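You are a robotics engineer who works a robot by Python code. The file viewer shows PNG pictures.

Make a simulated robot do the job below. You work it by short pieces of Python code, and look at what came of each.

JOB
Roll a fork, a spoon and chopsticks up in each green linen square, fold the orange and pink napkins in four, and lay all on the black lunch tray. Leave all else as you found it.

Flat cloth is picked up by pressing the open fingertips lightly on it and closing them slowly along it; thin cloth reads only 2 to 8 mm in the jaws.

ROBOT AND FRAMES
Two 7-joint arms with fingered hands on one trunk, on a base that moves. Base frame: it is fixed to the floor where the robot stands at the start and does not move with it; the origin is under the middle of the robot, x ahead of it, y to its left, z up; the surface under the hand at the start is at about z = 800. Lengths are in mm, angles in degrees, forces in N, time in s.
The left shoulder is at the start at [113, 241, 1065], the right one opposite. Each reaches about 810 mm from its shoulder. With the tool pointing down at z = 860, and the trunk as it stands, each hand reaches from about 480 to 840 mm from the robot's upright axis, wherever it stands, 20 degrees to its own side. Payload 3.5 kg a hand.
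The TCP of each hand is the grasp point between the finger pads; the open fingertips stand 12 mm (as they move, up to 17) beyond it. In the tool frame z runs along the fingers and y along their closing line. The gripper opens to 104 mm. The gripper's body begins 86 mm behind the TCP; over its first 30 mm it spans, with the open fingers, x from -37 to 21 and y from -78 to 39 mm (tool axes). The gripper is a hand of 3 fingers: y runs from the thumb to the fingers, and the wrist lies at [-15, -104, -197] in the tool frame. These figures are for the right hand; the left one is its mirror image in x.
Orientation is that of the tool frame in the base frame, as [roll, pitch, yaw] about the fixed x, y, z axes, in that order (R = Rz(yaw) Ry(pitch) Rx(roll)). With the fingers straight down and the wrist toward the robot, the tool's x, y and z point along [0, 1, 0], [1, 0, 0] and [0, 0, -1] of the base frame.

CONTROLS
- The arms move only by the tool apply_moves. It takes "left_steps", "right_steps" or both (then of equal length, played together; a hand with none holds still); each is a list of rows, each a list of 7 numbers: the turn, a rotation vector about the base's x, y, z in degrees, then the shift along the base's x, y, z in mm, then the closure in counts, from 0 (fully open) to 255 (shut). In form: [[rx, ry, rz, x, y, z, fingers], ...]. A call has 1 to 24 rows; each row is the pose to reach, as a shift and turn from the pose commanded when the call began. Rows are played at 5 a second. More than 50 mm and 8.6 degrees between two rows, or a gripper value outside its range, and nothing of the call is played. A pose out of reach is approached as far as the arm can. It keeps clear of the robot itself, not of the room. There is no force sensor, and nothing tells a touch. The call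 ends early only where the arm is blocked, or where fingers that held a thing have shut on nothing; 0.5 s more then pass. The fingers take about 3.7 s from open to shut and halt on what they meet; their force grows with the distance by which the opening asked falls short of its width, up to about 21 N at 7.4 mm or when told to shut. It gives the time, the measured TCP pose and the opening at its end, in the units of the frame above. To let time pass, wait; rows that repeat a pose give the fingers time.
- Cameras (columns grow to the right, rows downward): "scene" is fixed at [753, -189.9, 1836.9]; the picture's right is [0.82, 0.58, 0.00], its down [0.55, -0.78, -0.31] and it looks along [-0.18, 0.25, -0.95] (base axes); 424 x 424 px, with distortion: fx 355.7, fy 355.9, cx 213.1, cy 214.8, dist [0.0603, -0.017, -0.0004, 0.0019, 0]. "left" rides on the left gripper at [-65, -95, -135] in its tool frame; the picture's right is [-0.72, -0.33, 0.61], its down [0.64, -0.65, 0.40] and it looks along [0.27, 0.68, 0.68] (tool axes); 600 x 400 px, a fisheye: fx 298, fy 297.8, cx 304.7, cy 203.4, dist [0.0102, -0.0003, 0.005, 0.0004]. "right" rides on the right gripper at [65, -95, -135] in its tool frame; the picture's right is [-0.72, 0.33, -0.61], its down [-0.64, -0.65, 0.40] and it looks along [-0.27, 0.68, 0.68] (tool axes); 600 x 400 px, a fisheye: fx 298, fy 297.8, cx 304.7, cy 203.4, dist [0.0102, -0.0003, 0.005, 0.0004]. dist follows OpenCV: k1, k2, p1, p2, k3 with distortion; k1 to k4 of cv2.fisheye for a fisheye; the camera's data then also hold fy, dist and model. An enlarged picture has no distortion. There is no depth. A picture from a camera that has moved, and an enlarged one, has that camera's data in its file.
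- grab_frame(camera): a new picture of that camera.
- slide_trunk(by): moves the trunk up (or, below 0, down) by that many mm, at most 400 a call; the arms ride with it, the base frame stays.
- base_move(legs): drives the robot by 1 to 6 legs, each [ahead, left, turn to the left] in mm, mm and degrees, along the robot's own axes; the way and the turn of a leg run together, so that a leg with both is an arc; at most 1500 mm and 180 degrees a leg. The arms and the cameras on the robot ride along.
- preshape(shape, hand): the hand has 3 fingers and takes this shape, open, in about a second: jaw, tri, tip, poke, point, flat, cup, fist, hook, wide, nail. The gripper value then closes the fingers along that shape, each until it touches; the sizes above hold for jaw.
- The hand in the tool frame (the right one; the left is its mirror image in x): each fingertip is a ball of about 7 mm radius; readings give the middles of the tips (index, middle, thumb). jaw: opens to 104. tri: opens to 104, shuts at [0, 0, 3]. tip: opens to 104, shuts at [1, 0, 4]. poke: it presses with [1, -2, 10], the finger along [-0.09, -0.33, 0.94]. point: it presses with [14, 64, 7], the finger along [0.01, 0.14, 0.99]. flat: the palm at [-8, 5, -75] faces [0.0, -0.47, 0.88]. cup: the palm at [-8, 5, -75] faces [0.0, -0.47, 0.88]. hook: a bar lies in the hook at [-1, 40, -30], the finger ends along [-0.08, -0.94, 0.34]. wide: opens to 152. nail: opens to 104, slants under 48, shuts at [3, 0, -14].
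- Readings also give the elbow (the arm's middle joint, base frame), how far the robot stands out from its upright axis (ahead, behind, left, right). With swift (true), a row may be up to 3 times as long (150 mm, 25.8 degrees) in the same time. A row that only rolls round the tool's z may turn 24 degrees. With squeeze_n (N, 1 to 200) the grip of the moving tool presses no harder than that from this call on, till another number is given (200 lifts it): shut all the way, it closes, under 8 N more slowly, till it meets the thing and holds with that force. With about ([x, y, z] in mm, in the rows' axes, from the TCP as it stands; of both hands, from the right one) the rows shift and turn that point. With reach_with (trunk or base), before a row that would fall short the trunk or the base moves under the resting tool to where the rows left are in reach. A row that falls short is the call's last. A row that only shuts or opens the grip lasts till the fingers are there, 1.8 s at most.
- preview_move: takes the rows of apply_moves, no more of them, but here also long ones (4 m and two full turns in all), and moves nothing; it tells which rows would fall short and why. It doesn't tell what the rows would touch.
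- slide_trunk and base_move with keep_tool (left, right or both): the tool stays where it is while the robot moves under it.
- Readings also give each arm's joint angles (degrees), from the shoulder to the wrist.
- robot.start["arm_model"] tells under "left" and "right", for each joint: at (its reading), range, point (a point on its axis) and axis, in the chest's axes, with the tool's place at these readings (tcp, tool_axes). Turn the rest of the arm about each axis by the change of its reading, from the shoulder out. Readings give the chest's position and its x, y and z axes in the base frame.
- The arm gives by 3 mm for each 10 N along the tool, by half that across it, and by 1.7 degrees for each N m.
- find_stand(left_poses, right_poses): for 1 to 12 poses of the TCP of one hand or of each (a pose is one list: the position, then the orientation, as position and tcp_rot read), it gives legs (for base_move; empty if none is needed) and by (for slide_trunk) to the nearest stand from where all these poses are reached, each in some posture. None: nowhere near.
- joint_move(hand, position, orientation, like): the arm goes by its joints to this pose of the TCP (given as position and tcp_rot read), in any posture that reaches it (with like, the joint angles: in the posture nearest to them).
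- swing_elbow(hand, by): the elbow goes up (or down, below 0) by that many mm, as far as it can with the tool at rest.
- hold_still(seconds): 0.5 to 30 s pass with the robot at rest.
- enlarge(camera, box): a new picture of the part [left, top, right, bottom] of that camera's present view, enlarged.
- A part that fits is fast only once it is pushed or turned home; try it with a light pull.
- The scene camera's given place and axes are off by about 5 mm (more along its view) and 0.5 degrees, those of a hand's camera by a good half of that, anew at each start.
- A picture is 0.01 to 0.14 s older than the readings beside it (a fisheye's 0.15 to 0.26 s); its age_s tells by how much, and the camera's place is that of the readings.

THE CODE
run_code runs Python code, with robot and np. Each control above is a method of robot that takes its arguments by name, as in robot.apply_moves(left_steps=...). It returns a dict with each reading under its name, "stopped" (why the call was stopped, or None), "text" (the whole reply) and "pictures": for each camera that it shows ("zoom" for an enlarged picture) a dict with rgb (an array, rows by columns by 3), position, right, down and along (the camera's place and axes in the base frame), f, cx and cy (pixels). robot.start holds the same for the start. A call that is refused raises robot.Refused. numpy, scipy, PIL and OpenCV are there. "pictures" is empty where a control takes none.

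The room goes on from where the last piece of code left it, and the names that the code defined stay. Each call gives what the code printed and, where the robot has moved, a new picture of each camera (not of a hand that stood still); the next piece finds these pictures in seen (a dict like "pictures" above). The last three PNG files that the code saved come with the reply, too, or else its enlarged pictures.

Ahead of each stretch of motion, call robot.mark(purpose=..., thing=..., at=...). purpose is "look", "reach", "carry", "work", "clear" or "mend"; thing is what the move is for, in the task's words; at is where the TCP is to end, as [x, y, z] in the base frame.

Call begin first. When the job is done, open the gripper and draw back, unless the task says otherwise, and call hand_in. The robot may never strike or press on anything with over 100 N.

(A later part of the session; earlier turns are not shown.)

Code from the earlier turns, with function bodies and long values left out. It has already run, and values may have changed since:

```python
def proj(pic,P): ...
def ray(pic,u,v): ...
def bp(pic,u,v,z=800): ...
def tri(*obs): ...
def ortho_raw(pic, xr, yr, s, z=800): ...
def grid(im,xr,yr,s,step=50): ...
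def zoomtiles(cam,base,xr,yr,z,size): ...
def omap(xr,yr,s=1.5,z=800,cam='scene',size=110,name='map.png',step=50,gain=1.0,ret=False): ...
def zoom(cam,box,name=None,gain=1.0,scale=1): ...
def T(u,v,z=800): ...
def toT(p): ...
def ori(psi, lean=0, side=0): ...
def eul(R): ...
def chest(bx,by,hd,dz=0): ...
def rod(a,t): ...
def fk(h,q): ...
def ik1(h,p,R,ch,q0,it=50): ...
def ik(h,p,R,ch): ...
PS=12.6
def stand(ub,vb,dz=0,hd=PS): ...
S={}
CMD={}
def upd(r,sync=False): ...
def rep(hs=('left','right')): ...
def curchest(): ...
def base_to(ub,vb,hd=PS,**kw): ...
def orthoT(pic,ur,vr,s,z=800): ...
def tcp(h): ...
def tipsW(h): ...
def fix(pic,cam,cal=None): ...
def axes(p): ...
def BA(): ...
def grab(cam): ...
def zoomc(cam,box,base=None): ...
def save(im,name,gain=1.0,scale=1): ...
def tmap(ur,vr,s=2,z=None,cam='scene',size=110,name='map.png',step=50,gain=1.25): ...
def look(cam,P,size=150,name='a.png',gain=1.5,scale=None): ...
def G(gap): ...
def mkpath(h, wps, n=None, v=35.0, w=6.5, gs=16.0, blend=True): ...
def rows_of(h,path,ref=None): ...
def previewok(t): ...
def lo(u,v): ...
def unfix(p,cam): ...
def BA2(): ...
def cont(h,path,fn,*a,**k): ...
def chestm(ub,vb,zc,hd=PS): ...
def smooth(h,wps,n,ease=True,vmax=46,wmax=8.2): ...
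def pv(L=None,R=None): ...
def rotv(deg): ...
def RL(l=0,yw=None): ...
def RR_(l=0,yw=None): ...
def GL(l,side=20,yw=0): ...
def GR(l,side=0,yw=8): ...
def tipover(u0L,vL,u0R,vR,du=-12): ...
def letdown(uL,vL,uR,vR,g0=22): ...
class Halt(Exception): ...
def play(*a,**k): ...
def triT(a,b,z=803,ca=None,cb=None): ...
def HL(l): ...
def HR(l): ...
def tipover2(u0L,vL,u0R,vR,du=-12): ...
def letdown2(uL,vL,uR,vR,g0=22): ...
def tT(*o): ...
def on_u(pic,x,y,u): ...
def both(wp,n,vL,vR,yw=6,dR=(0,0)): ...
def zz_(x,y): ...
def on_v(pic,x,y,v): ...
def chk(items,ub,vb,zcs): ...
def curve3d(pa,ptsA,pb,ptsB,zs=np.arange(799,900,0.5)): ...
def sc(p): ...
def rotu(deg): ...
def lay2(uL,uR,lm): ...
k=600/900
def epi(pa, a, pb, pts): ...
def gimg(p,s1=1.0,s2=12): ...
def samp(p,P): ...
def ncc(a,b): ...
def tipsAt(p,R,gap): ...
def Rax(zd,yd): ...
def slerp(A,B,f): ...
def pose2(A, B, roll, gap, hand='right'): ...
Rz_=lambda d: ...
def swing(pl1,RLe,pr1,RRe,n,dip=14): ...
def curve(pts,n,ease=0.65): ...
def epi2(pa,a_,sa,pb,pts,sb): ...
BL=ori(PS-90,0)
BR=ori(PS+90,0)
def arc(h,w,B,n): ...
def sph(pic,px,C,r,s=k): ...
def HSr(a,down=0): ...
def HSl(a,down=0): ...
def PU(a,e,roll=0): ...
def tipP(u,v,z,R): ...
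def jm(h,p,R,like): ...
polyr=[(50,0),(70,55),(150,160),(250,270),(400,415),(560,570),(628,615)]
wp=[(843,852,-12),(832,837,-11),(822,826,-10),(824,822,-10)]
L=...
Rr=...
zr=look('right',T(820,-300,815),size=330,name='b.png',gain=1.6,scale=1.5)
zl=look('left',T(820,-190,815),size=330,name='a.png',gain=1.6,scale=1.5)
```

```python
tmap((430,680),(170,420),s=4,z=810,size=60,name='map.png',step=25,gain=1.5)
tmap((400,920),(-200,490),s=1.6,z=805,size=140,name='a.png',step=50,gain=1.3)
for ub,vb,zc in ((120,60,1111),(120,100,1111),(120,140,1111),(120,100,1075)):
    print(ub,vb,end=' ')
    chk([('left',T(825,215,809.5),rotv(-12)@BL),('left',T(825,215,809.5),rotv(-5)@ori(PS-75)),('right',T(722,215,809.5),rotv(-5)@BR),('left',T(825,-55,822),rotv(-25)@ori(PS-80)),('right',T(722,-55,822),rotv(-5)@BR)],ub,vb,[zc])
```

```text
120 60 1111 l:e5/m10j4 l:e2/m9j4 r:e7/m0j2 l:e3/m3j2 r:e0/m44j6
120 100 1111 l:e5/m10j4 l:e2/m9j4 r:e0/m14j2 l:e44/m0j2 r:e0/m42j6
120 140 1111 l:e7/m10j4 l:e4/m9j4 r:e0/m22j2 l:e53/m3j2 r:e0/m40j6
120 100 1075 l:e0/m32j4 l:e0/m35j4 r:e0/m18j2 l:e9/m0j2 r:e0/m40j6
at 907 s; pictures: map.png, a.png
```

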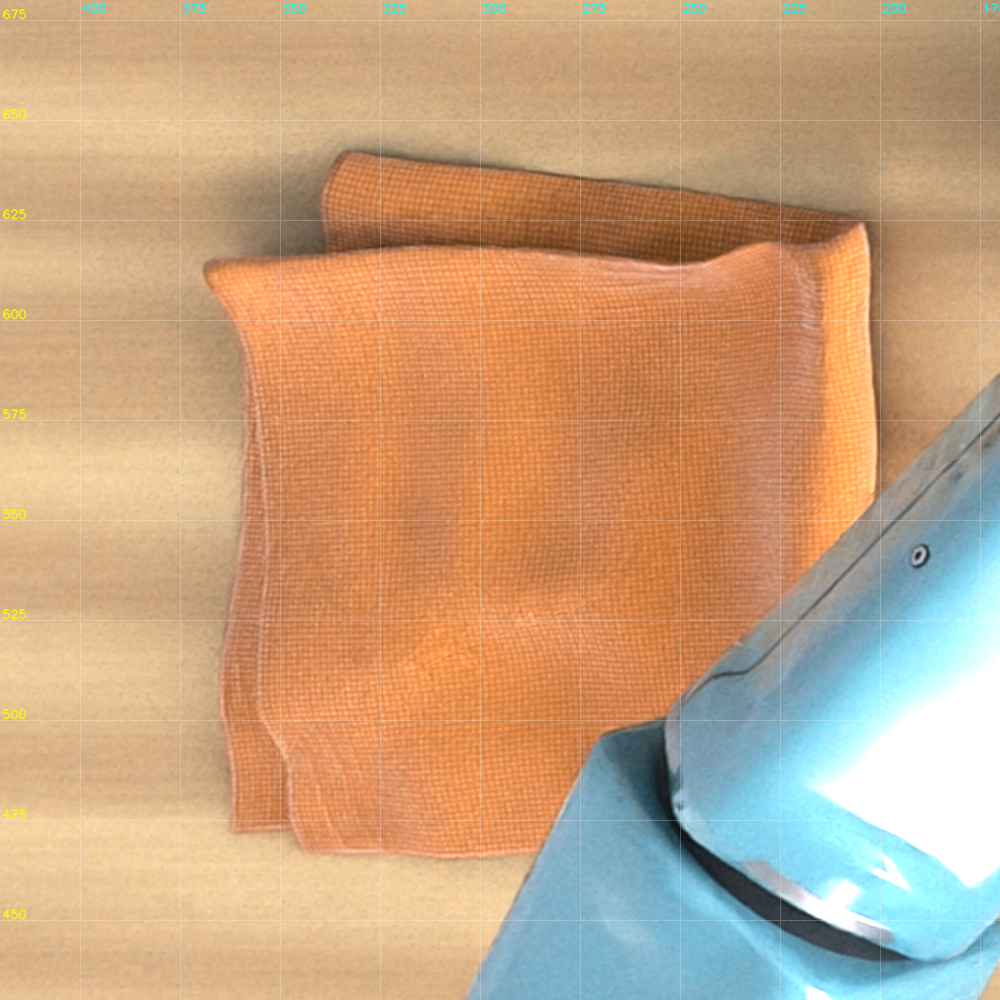

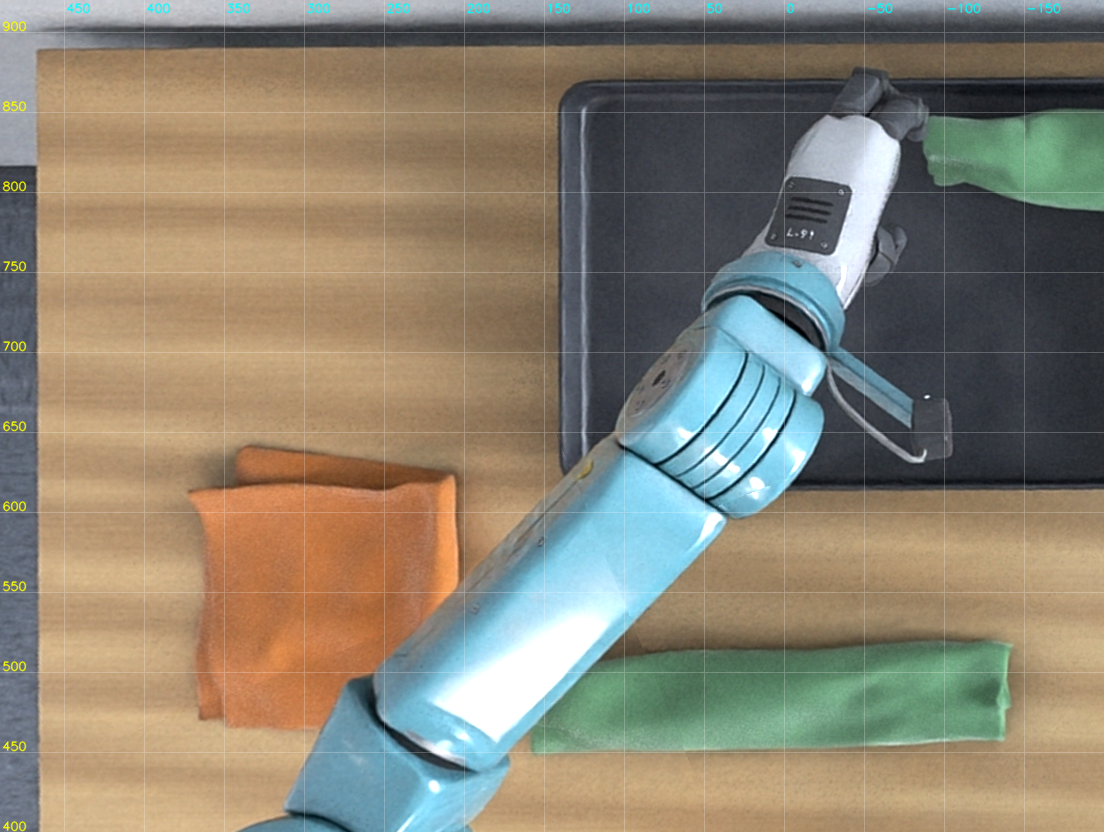

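```python
for ub,vb,zc in ((110,60,1111),(110,85,1111),(110,110,1111),(115,85,1085)):
    print(ub,vb,end=' ')
    chk([('left',T(553,280,813),RL(-1,0)),('left',T(772,220,809.5),rotv(-8)@BL),('right',T(672,220,809.5),rotv(-5)@BR),('left',T(772,-55,822),rotv(-20)@BL),('right',T(672,-55,822),rotv(-5)@BR),('left',T(800,25,815),RL(-1,10))],ub,vb,[zc])
```

```text
110 60 1111 l:e0/m4j4 l:e0/m40j6 r:e0/m13j2 l:e0/m11j2 r:e0/m46j6 l:e0/m20j2
110 85 1111 l:e0/m5j4 l:e0/m41j2 r:e0/m18j2 l:e3/m0j2 r:e0/m45j6 l:e0/m14j2
110 110 1111 l:e0/m6j4 l:e0/m39j2 r:e0/m23j2 l:e16/m0j2 r:e0/m44j6 l:e0/m7j2
115 85 1085 l:e0/m0j4 l:e0/m41j6 r:e0/m21j2 l:e0/m10j2 r:e0/m44j6 l:e0/m18j2
at 907 s; pictures: none, as the robot has not moved
```

```python
robot.mark(purpose='reach',thing='orange napkin',at=[float(x) for x in T(588,285,813)])
b=toT(S['robot x, y, heading'][:2]); du,dv=105-b[0],65-b[1]; print(du,dv)
L=smooth('left',[(T(700-du,255-dv,915),ori(PS-50),G(66)),(T(595-du,285-dv,895),BL,G(74))],14)
Rr=smooth('right',[(T(730-du,0-dv,925),ori(PS+45),G(44)),(T(650-du,60-dv,925),rotu(10)@ori(PS+85),G(44))],len(L))
print(len(L),len(Rr))
play(L,Rr)
base_to(105,65); rep()
zl=look('left',T(560,280,810),size=330,name='a.png',gain=1.4,scale=1.5)
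```

```text
22.65600187185737 346.64572777209395
14 14
left T [571.8 -61.7 895.5] err [-0.5 -0.1  0.5] rot err 0.3 gap 73.4 g 74 tips [[-6.4, 44.4, 4.0], [10.8, 44.8, 3.8], [-0.1, -44.4, 3.2]] q [90, 59, -76, 102, 113, -70, -53] elb [ 359.  206. 1076.]
right T [ 627.5 -286.   925.6] err [0.2 0.7 0.6] rot err 0.3 gap 44.3 g 147 tips [[5.1, 29.3, 4.0], [-11.4, 28.2, 4.1], [-0.2, -29.8, 2.7]] q [90, 28, -72, 87, 102, -60, -33] elb [ 457. -637. 1053.]
t 910.6 stopped None
base [109.4  64.6] 12.2 stopped None
left T [596.8 280.3 895.4] err [0. 0. 0.] rot err 0.0 gap 73.4 g 74 tips [[-6.4, 44.4, 4.0], [10.8, 44.8, 3.8], [-0.1, -44.4, 3.2]] q [90, 59, -76, 102, 113, -70, -52] elb [ 386.  549. 1076.]
right T [651.3  55.6 925.6] err [0. 0. 0.] rot err 0.0 gap 44.3 g 147 tips [[5.1, 29.3, 4.0], [-11.4, 28.2, 4.1], [-0.2, -29.8, 2.7]] q [90, 28, -72, 87, 102, -60, -33] elb [ 479. -296. 1054.]
t 913.1 stopped None
at 913 s; pictures: scene, right, left, a.png
```

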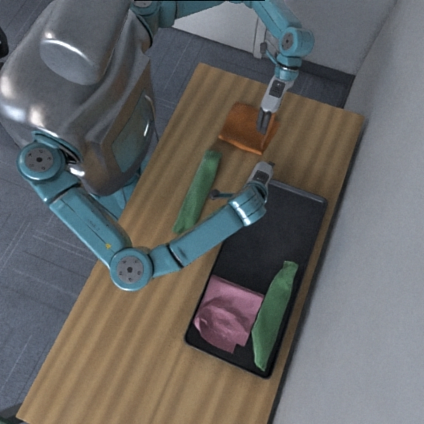

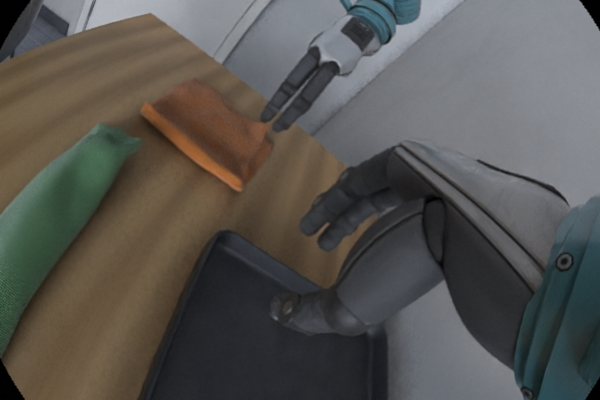

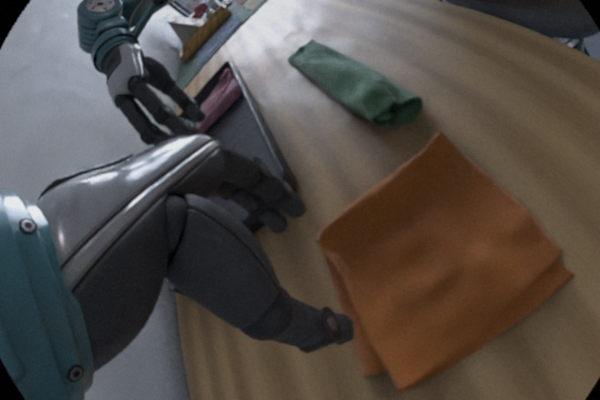

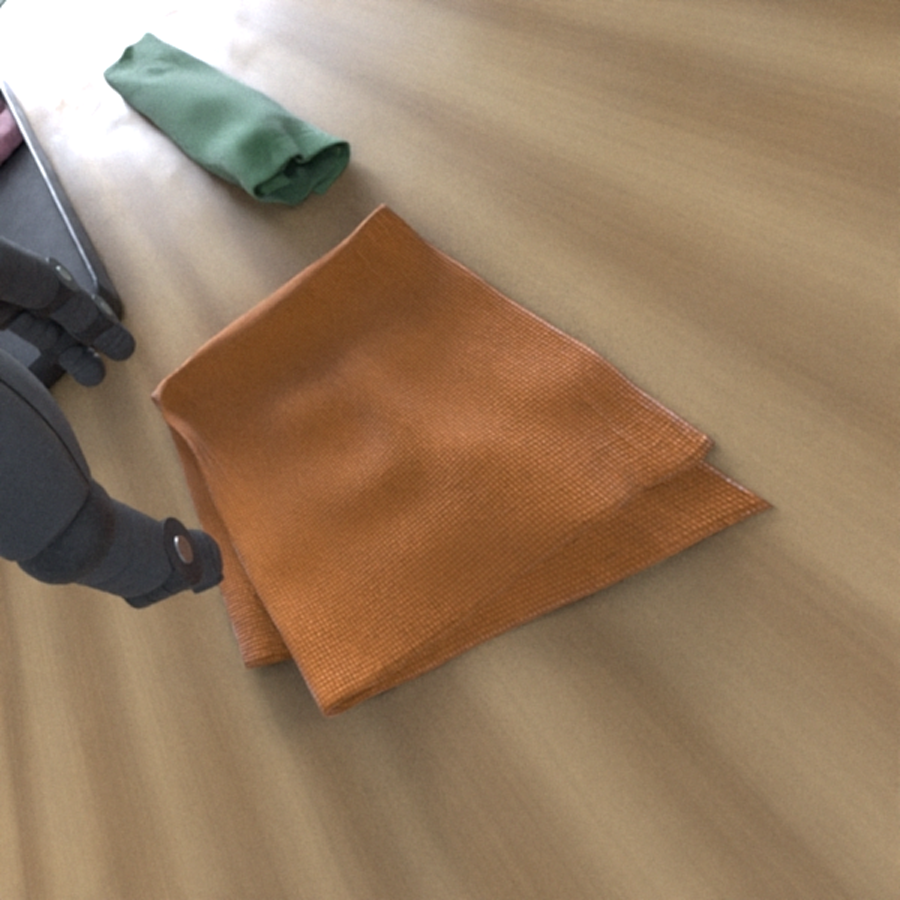

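```python
RD=rotv(-3)@BL
L=smooth('left',[(T(586,283,850),RD,G(72)),(T(585,283,813.5),RD,G(72))],8)
play(L,None)
robot.mark(purpose='carry',thing='orange napkin',at=[float(x) for x in T(760,285,813.5)])
L=smooth('left',[(T(645,284,813.5),RD,G(72))],7)
play(L,None)
zl=look('left',T(610,280,810),size=400,name='a.png',gain=1.4,scale=1.5)
tmap((470,760),(150,420),s=3,z=810,size=80,name='map.png',step=25,gain=1.4)
```

```text
left T [584.9 283.  813.6] err [-0.1  0.   0.1] rot err 0.1 gap 73.4 g 78 tips [[-6.4, 44.4, 4.0], [10.8, 44.8, 3.8], [-0.1, -44.4, 3.2]] q [80, 61, -79, 104, 106, -59, -58] elb [ 369.  555. 1046.]
t 915.2 stopped None
left T [644.7 284.5 813.9] err [-0.3  0.5  0.4] rot err 0.2 gap 73.4 g 78 tips [[-6.4, 44.4, 4.0], [10.8, 44.8, 3.8], [-0.1, -44.4, 3.2]] q [82, 52, -78, 87, 110, -64, -65] elb [ 407.  525. 1041.]
t 916.9 stopped None
at 917 s; pictures: scene, left, a.png, map.png
```

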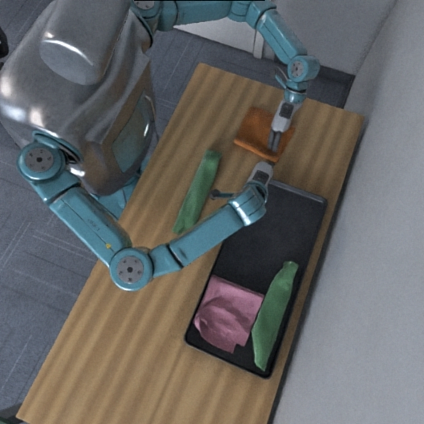

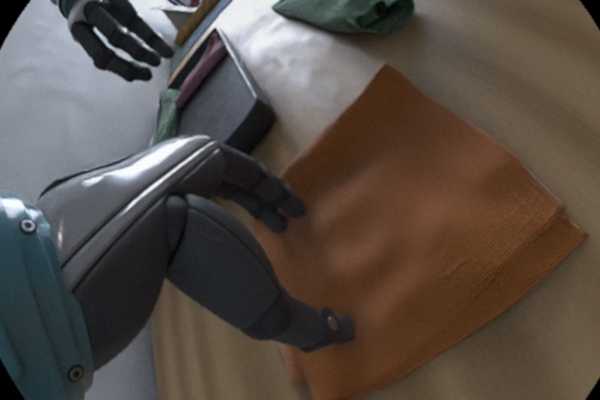

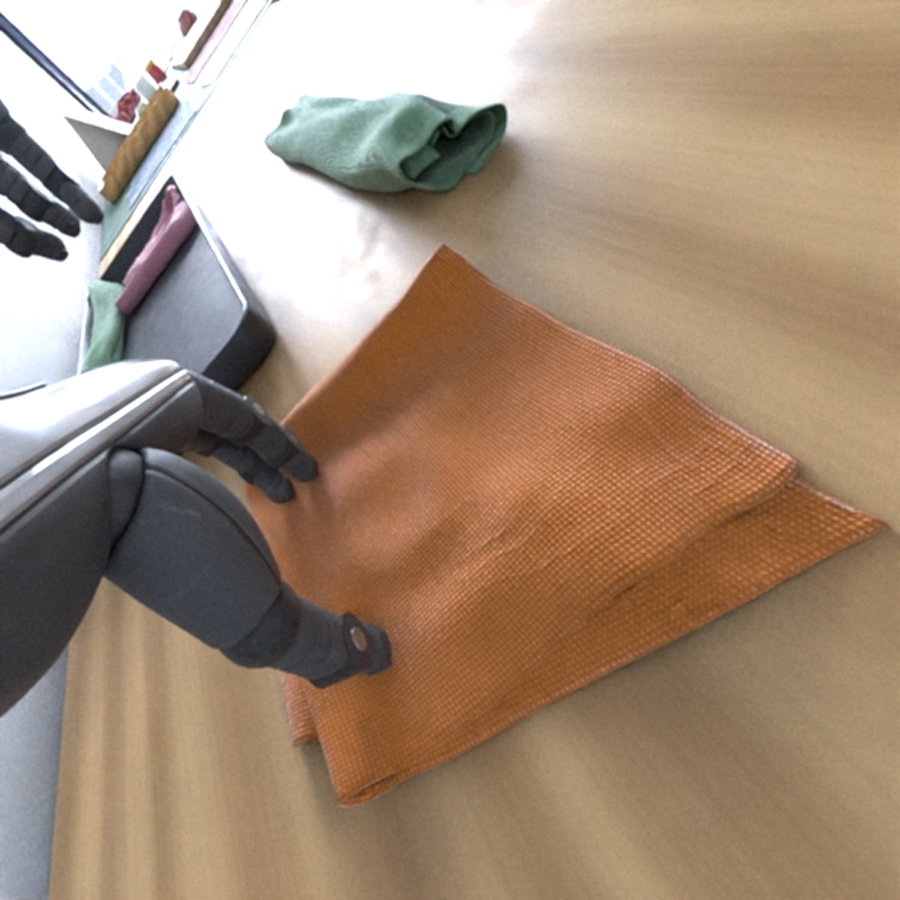

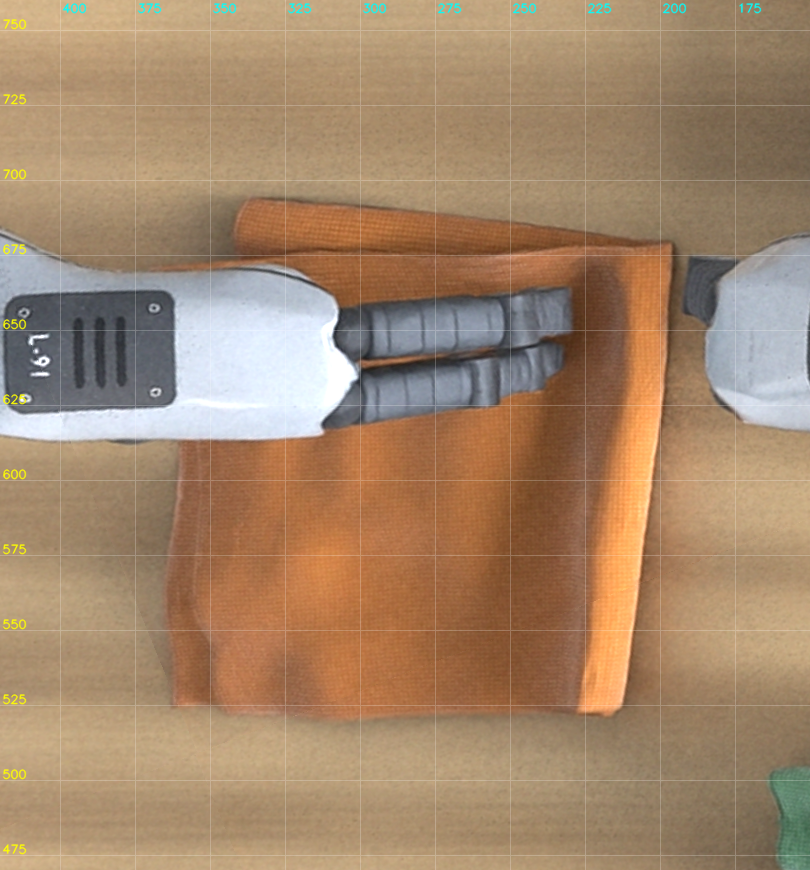

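```python
RD2=rotv(-6)@BL
L=smooth('left',[(T(660,284,812.5),RD,G(72)),(T(774,285,812.8),RD2,G(72))],14)
L=cont('left',L,smooth,[(T(773,283,835),RD2,G(66)),(T(768,250,865),rotv(-8)@BL,G(48))],6)
Rr=[CMD['right']]*12+smooth('right',[(T(668,150,885),rotu(3)@rotv(-4)@BR,G(48))],len(L)-12)
play(L,Rr)
zl=look('left',T(720,260,810),size=400,name='a.png',gain=1.4,scale=1.5)
zr=look('right',T(720,240,810),size=260,name='b.png',gain=1.4,scale=1.5)
tmap((600,860),(130,400),s=3,z=812,size=80,name='map.png',step=25,gain=1.4)
```

```text
left T [768.2 249.8 865.5] err [ 0.2 -0.2  0.5] rot err 0.2 gap 47.9 g 137 tips [[-6.3, 31.6, 4.9], [11.6, 32.3, 3.9], [-0.3, -31.0, 3.2]] q [92, 28, -76, 49, 111, -73, -78] elb [ 485.  422. 1065.]
right T [667.6 150.8 885.2] err [-0.4  0.8  0.2] rot err 0.2 gap 47.2 g 137 tips [[5.9, 31.1, 3.5], [-11.2, 31.0, 3.5], [0.5, -31.0, 3.1]] q [91, 8, -77, 69, 94, -60, -36] elb [ 504. -189. 1054.]
t 921.3 stopped None
at 921 s; pictures: scene, right, left, a.png, b.png, map.png
```

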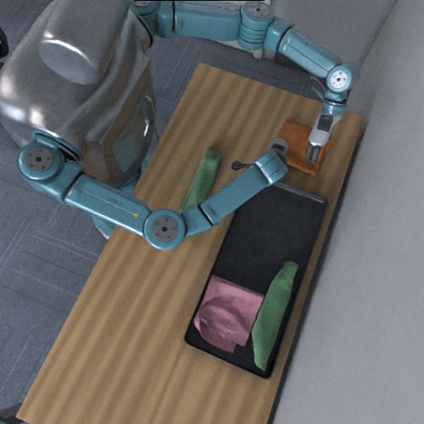

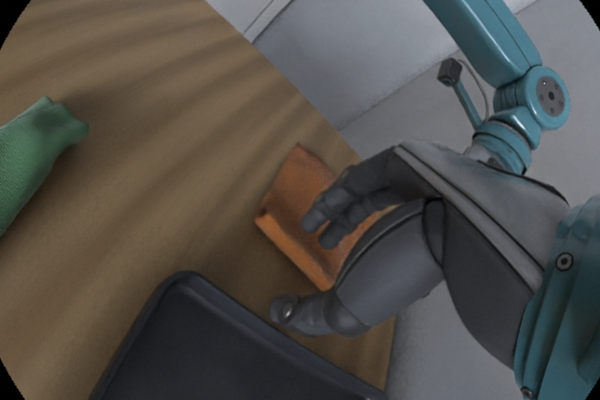

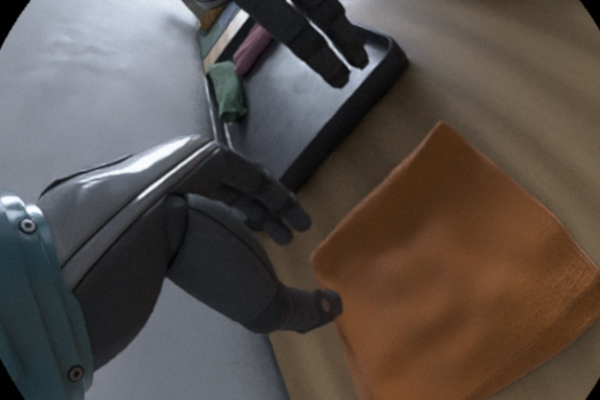

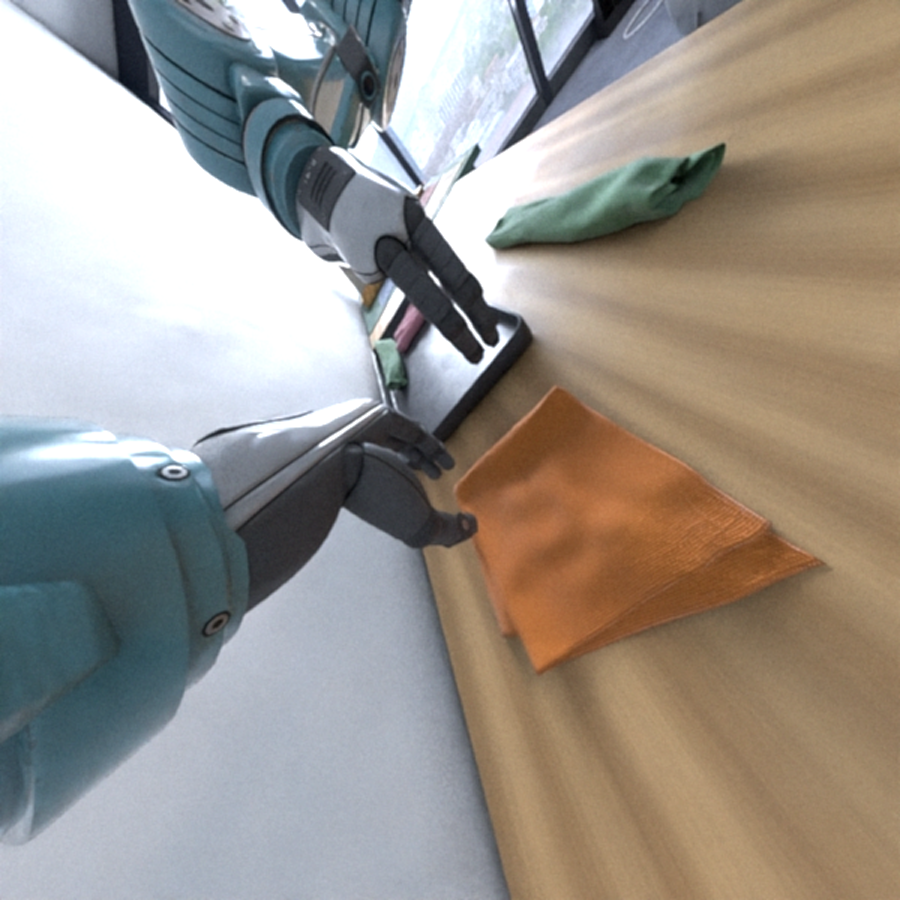

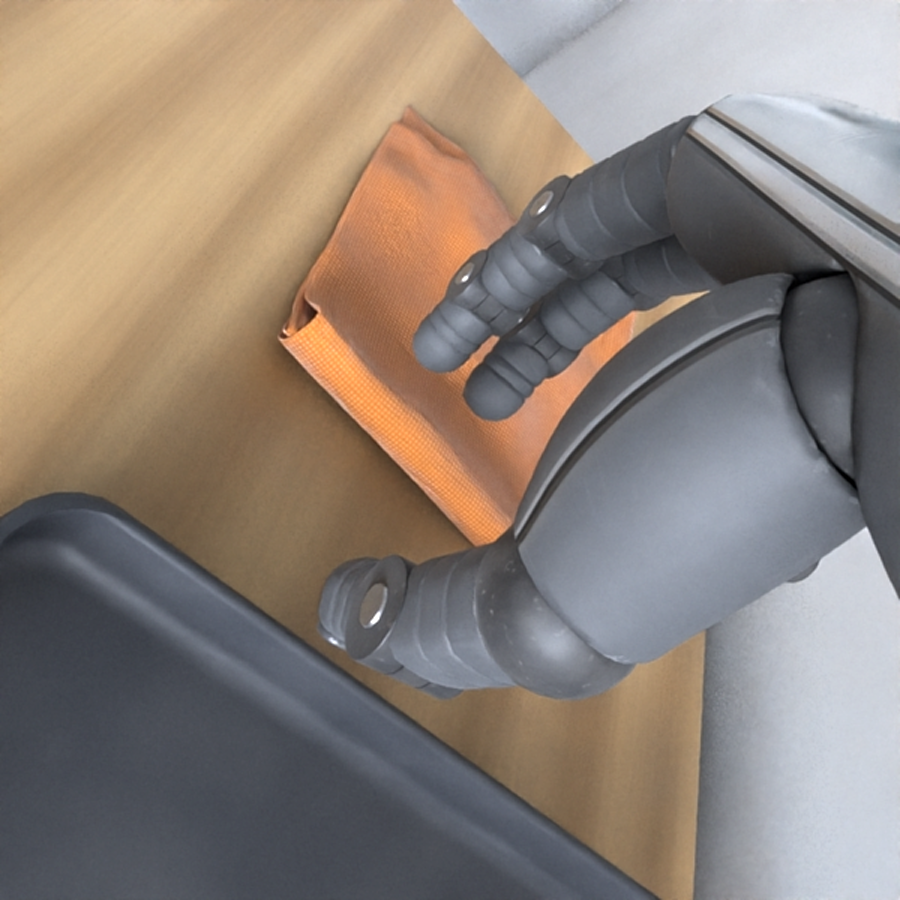

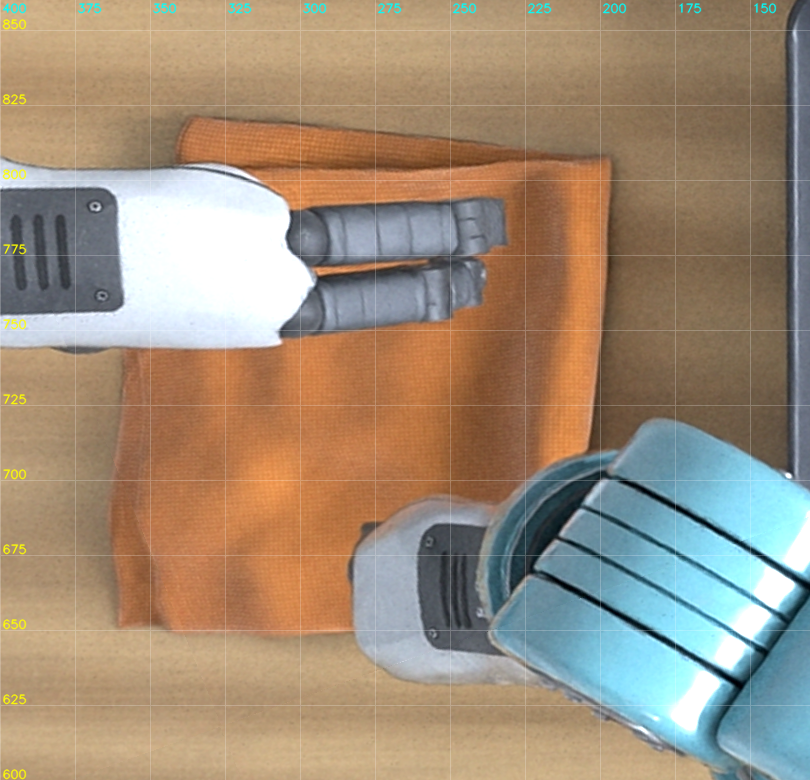

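```python
robot.mark(purpose='reach',thing='orange napkin: its fold',at=[float(x) for x in T(779,216,810)])
RLo=rotu(1)@rotv(-7)@ori(PS-92); RRo=rotu(1)@rotv(-3)@ori(PS+87)
L=smooth('left',[(T(778,219,845),RLo,G(47)),(T(779,216,810.5),RLo,G(47))],8)
Rr=smooth('right',[(T(677,222,850),RRo,G(47)),(T(678,227,810.5),RRo,G(47))],8)
play(L,Rr)
zl=look('left',T(760,215,812),size=230,name='a.png',gain=1.5,scale=1.5)
zr=look('right',T(700,220,812),size=230,name='b.png',gain=1.4,scale=1.5)
```

```text
left T [778.7 215.7 813.7] err [-0.3 -0.3  3.2] rot err 0.4 gap 47.9 g 140 tips [[-6.4, 29.6, 4.3], [11.3, 31.4, 4.7], [0.5, -31.7, 2.7]] q [89, 17, -76, 33, 110, -72, -86] elb [ 500.  365. 1045.]
right T [678.1 227.2 812.5] err [0.1 0.2 2. ] rot err 0.2 gap 47.5 g 140 tips [[5.9, 31.1, 3.5], [-10.9, 29.7, 3.6], [-1.0, -32.5, 3.2]] q [88, -13, -83, 40, 97, -54, -45] elb [ 486.  -83. 1038.]
t 923.2 stopped None
at 923 s; pictures: scene, right, left, a.png, b.png
```

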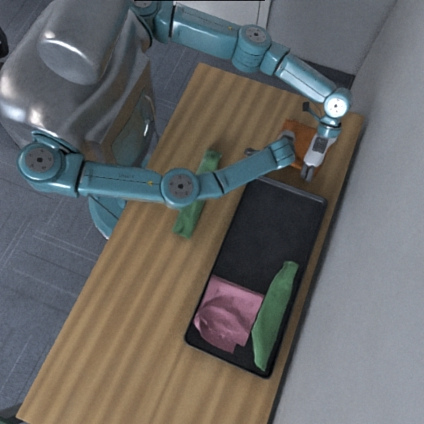

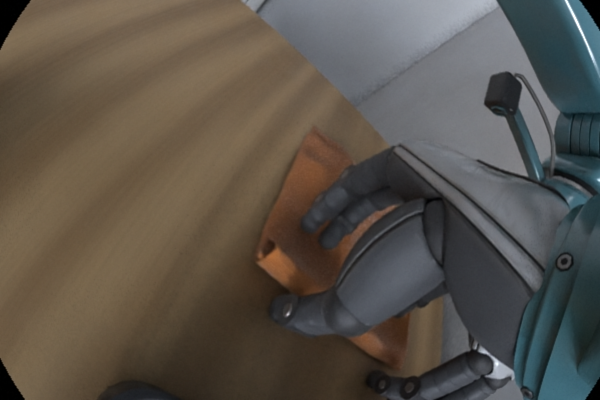

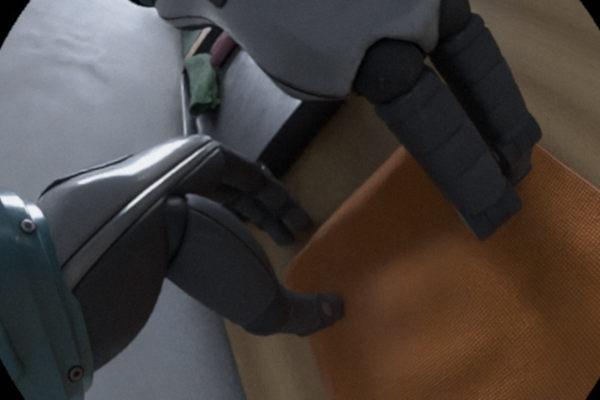

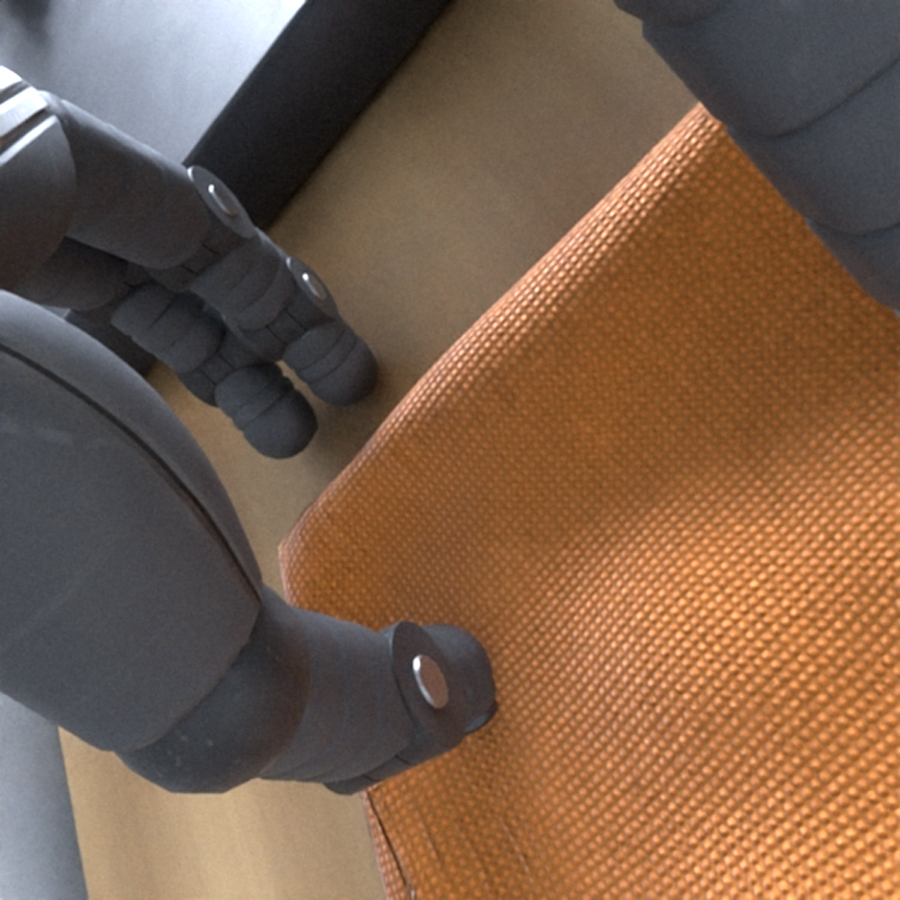

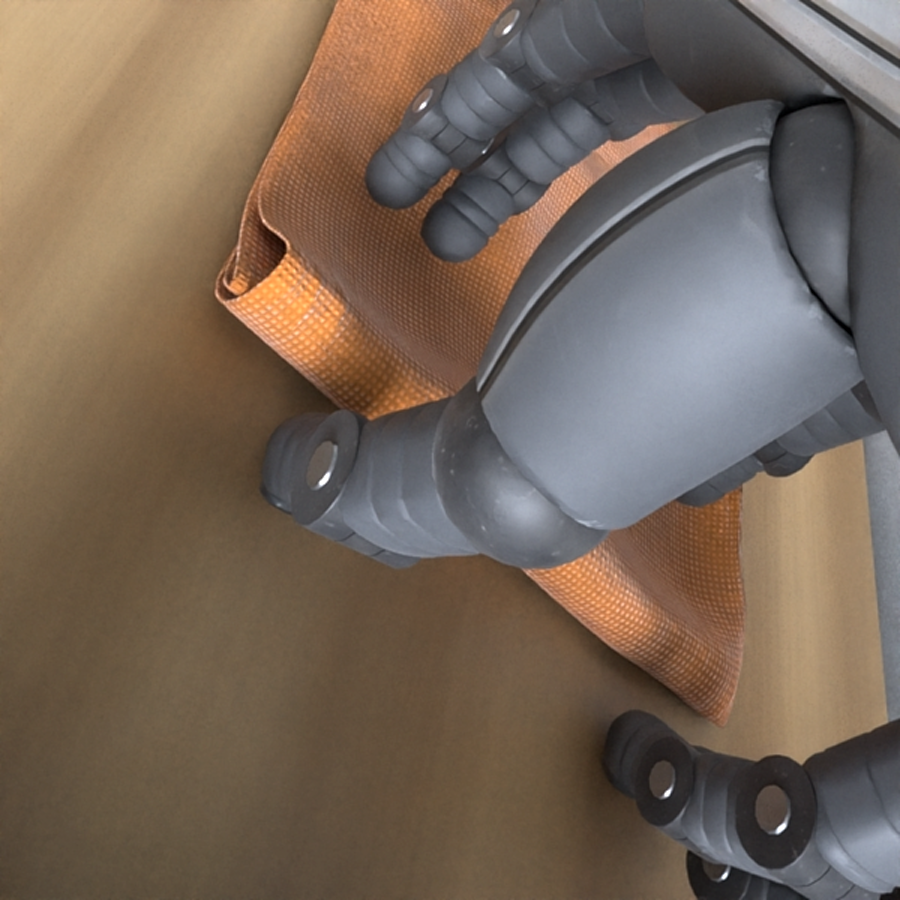

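```python
L=mkpath('left',[(T(779,216,809.8),RLo,255,12),(None,None,255,2)])
Rr=mkpath('right',[(T(678,227,809.5),RRo,255,12),(None,None,255,2)])
play(L,Rr,squeeze_n=20)
robot.mark(purpose='carry',thing='orange napkin',at=[float(x) for x in T(779,-45,826)])
L=smooth('left',[(T(779,192,858),rotu(2)@rotv(-9)@ori(PS-92),255)],8)
Rr=smooth('right',[(T(678,202,858),rotu(10)@rotv(-3)@ori(PS+87),255)],8)
play(L,Rr)
zl=look('left',T(740,235,825),size=330,name='a.png',gain=1.5,scale=1.5)
zr=look('right',T(690,225,835),size=230,name='b.png',gain=1.4,scale=1.5)
zs=look('scene',T(730,270,820),size=90,name='c.png',gain=1.4)
```

```text
left T [779.2 215.7 812.9] err [ 0.2 -0.3  3.1] rot err 0.3 gap 5.8 g 255 tips [[-5.8, 8.8, 2.5], [11.0, 5.6, 2.5], [-1.0, -2.0, 1.2]] q [89, 17, -76, 33, 110, -72, -86] elb [ 499.  364. 1045.]
right T [678.4 227.3 812.4] err [0.4 0.3 2.9] rot err 0.2 gap 7.9 g 255 tips [[7.6, 9.5, 2.2], [-11.1, 8.5, 3.0], [1.1, -5.2, -0.6]] q [88, -13, -83, 40, 97, -54, -45] elb [ 486.  -83. 1038.]
t 926.7 stopped None
left T [779.3 192.5 858.7] err [0.3 0.5 0.7] rot err 0.1 gap 2.2 g 255 tips [[-5.7, 8.5, 4.0], [11.0, 5.7, 2.9], [-1.0, -2.0, 1.2]] q [93, 19, -76, 43, 107, -72, -77] elb [ 501.  375. 1064.]
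right T [678.2 202.2 858.7] err [0.2 0.2 0.7] rot err 0.4 gap 6.8 g 255 tips [[5.7, 9.2, 2.8], [-11.2, 7.5, 2.3], [-0.1, -4.8, 1.4]] q [90, 1, -82, 58, 102, -50, -41] elb [ 501. -152. 1044.]
t 928.9 stopped None
at 929 s; pictures: scene, right, left, a.png, b.png, c.png
```

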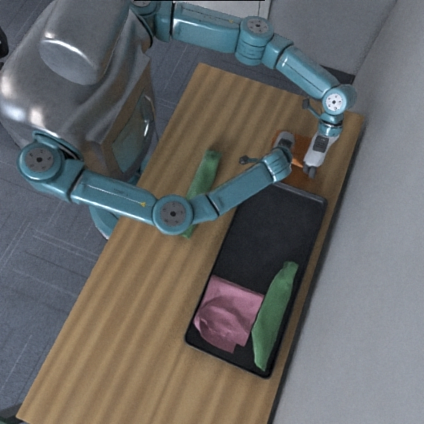

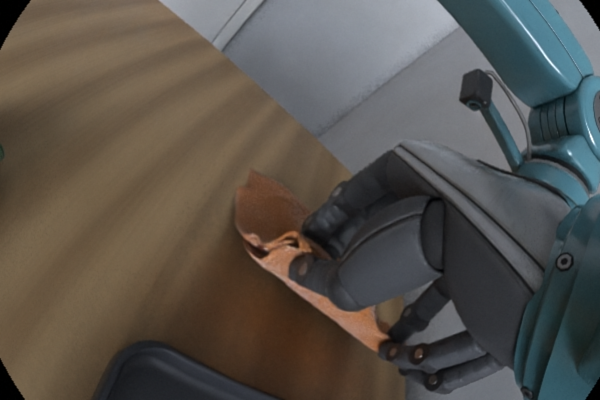

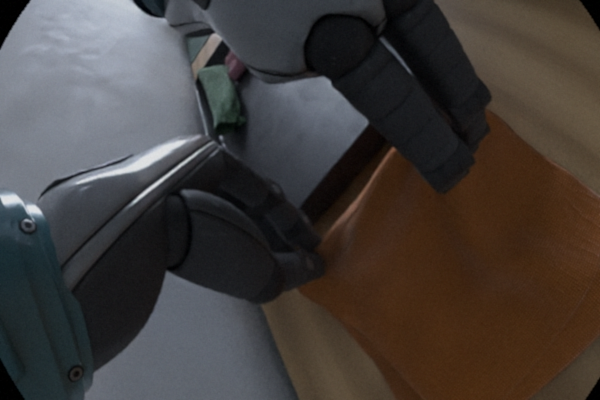

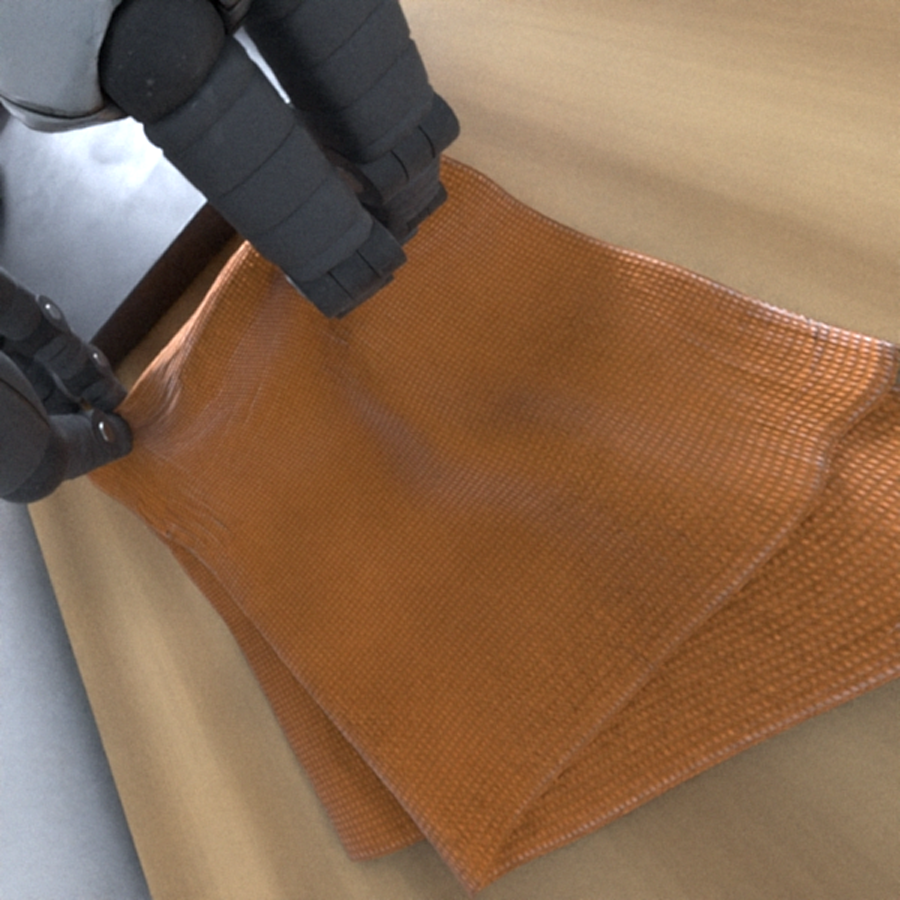

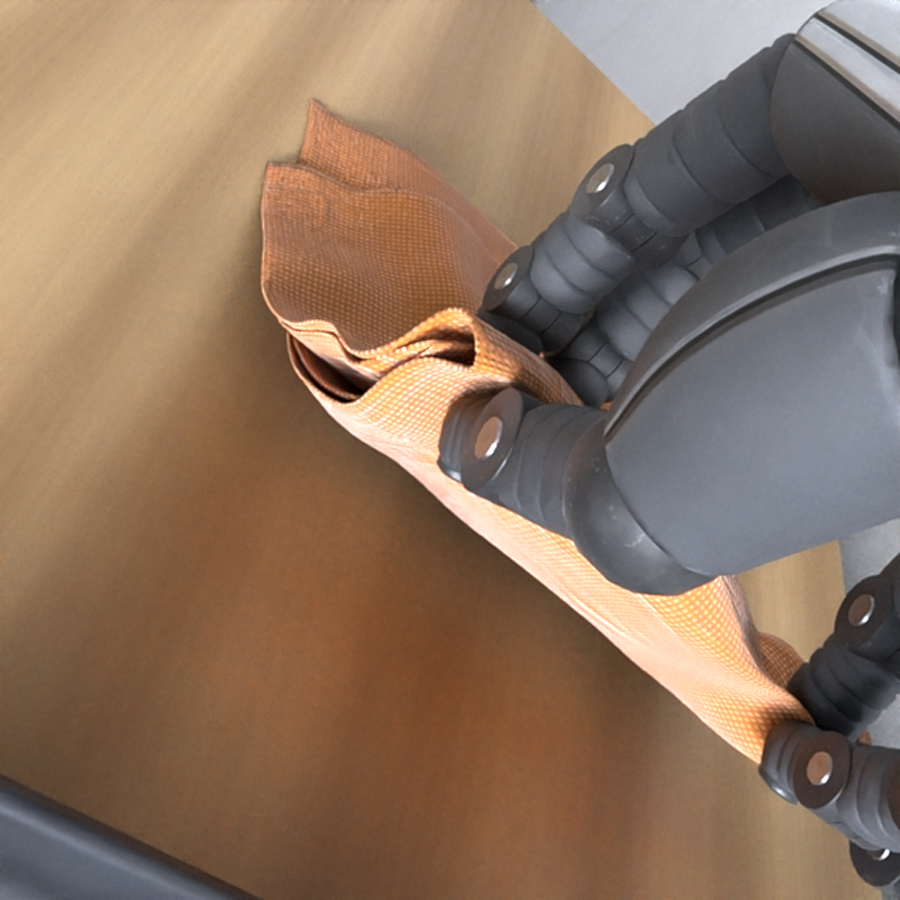

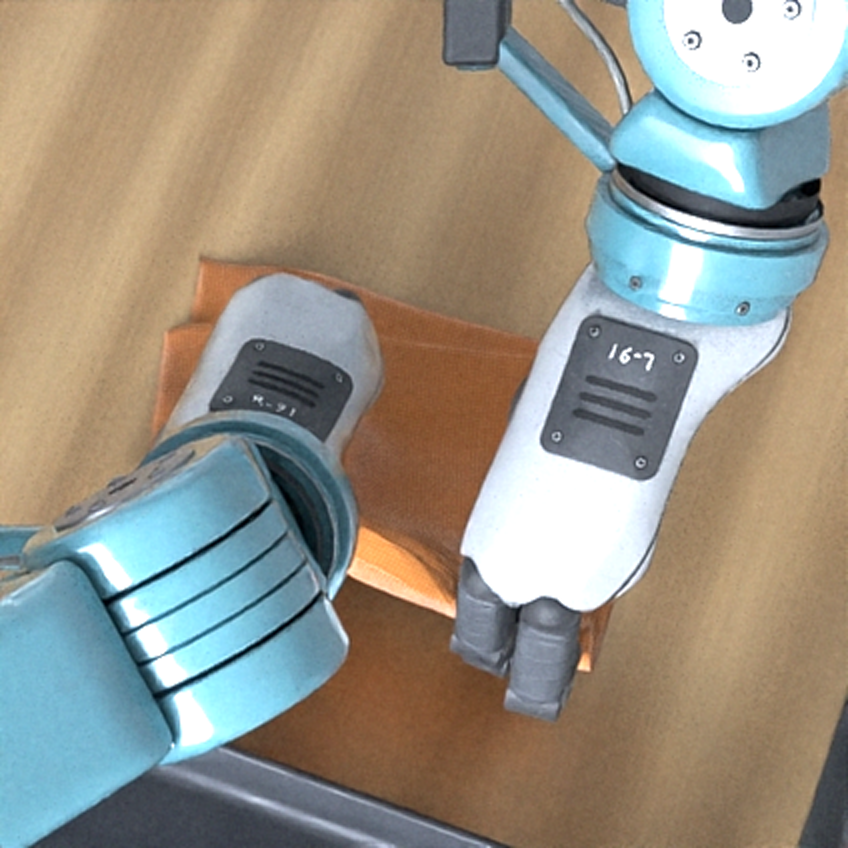

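```python
L=smooth('left',[(T(779,120,860),rotu(2)@rotv(-12)@ori(PS-92),255),(T(779,30,846),rotu(2)@rotv(-17)@ori(PS-90),255)],14)
Rr=smooth('right',[(T(678,130,860),rotu(14)@rotv(-4)@ori(PS+88),255),(T(678,38,846),rotu(18)@rotv(-6)@ori(PS+88),255)],14)
play(L,Rr)
zl=look('left',T(730,110,825),size=400,name='a.png',gain=1.5,scale=1.5)
zr=look('right',T(680,90,825),size=260,name='b.png',gain=1.4,scale=1.5)
zs=look('scene',T(730,120,820),size=90,name='c.png',gain=1.4)
```

```text
left T [778.7  30.7 846.1] err [-0.3  0.7  0.1] rot err 0.3 gap 2.2 g 255 tips [[-5.7, 8.5, 4.0], [11.0, 5.7, 2.9], [-1.0, -2.0, 1.2]] q [93, 2, -83, 43, 99, -54, -62] elb [ 507.  287. 1061.]
right T [677.9  37.9 846.4] err [-0.1 -0.1  0.4] rot err 0.1 gap 6.8 g 255 tips [[5.7, 9.2, 2.8], [-11.2, 7.5, 2.3], [-0.3, -4.9, -0.7]] q [79, 31, -72, 81, 109, -49, -57] elb [ 459. -308. 1005.]
t 932.3 stopped None
at 933 s; pictures: scene, right, left, a.png, b.png, c.png
```

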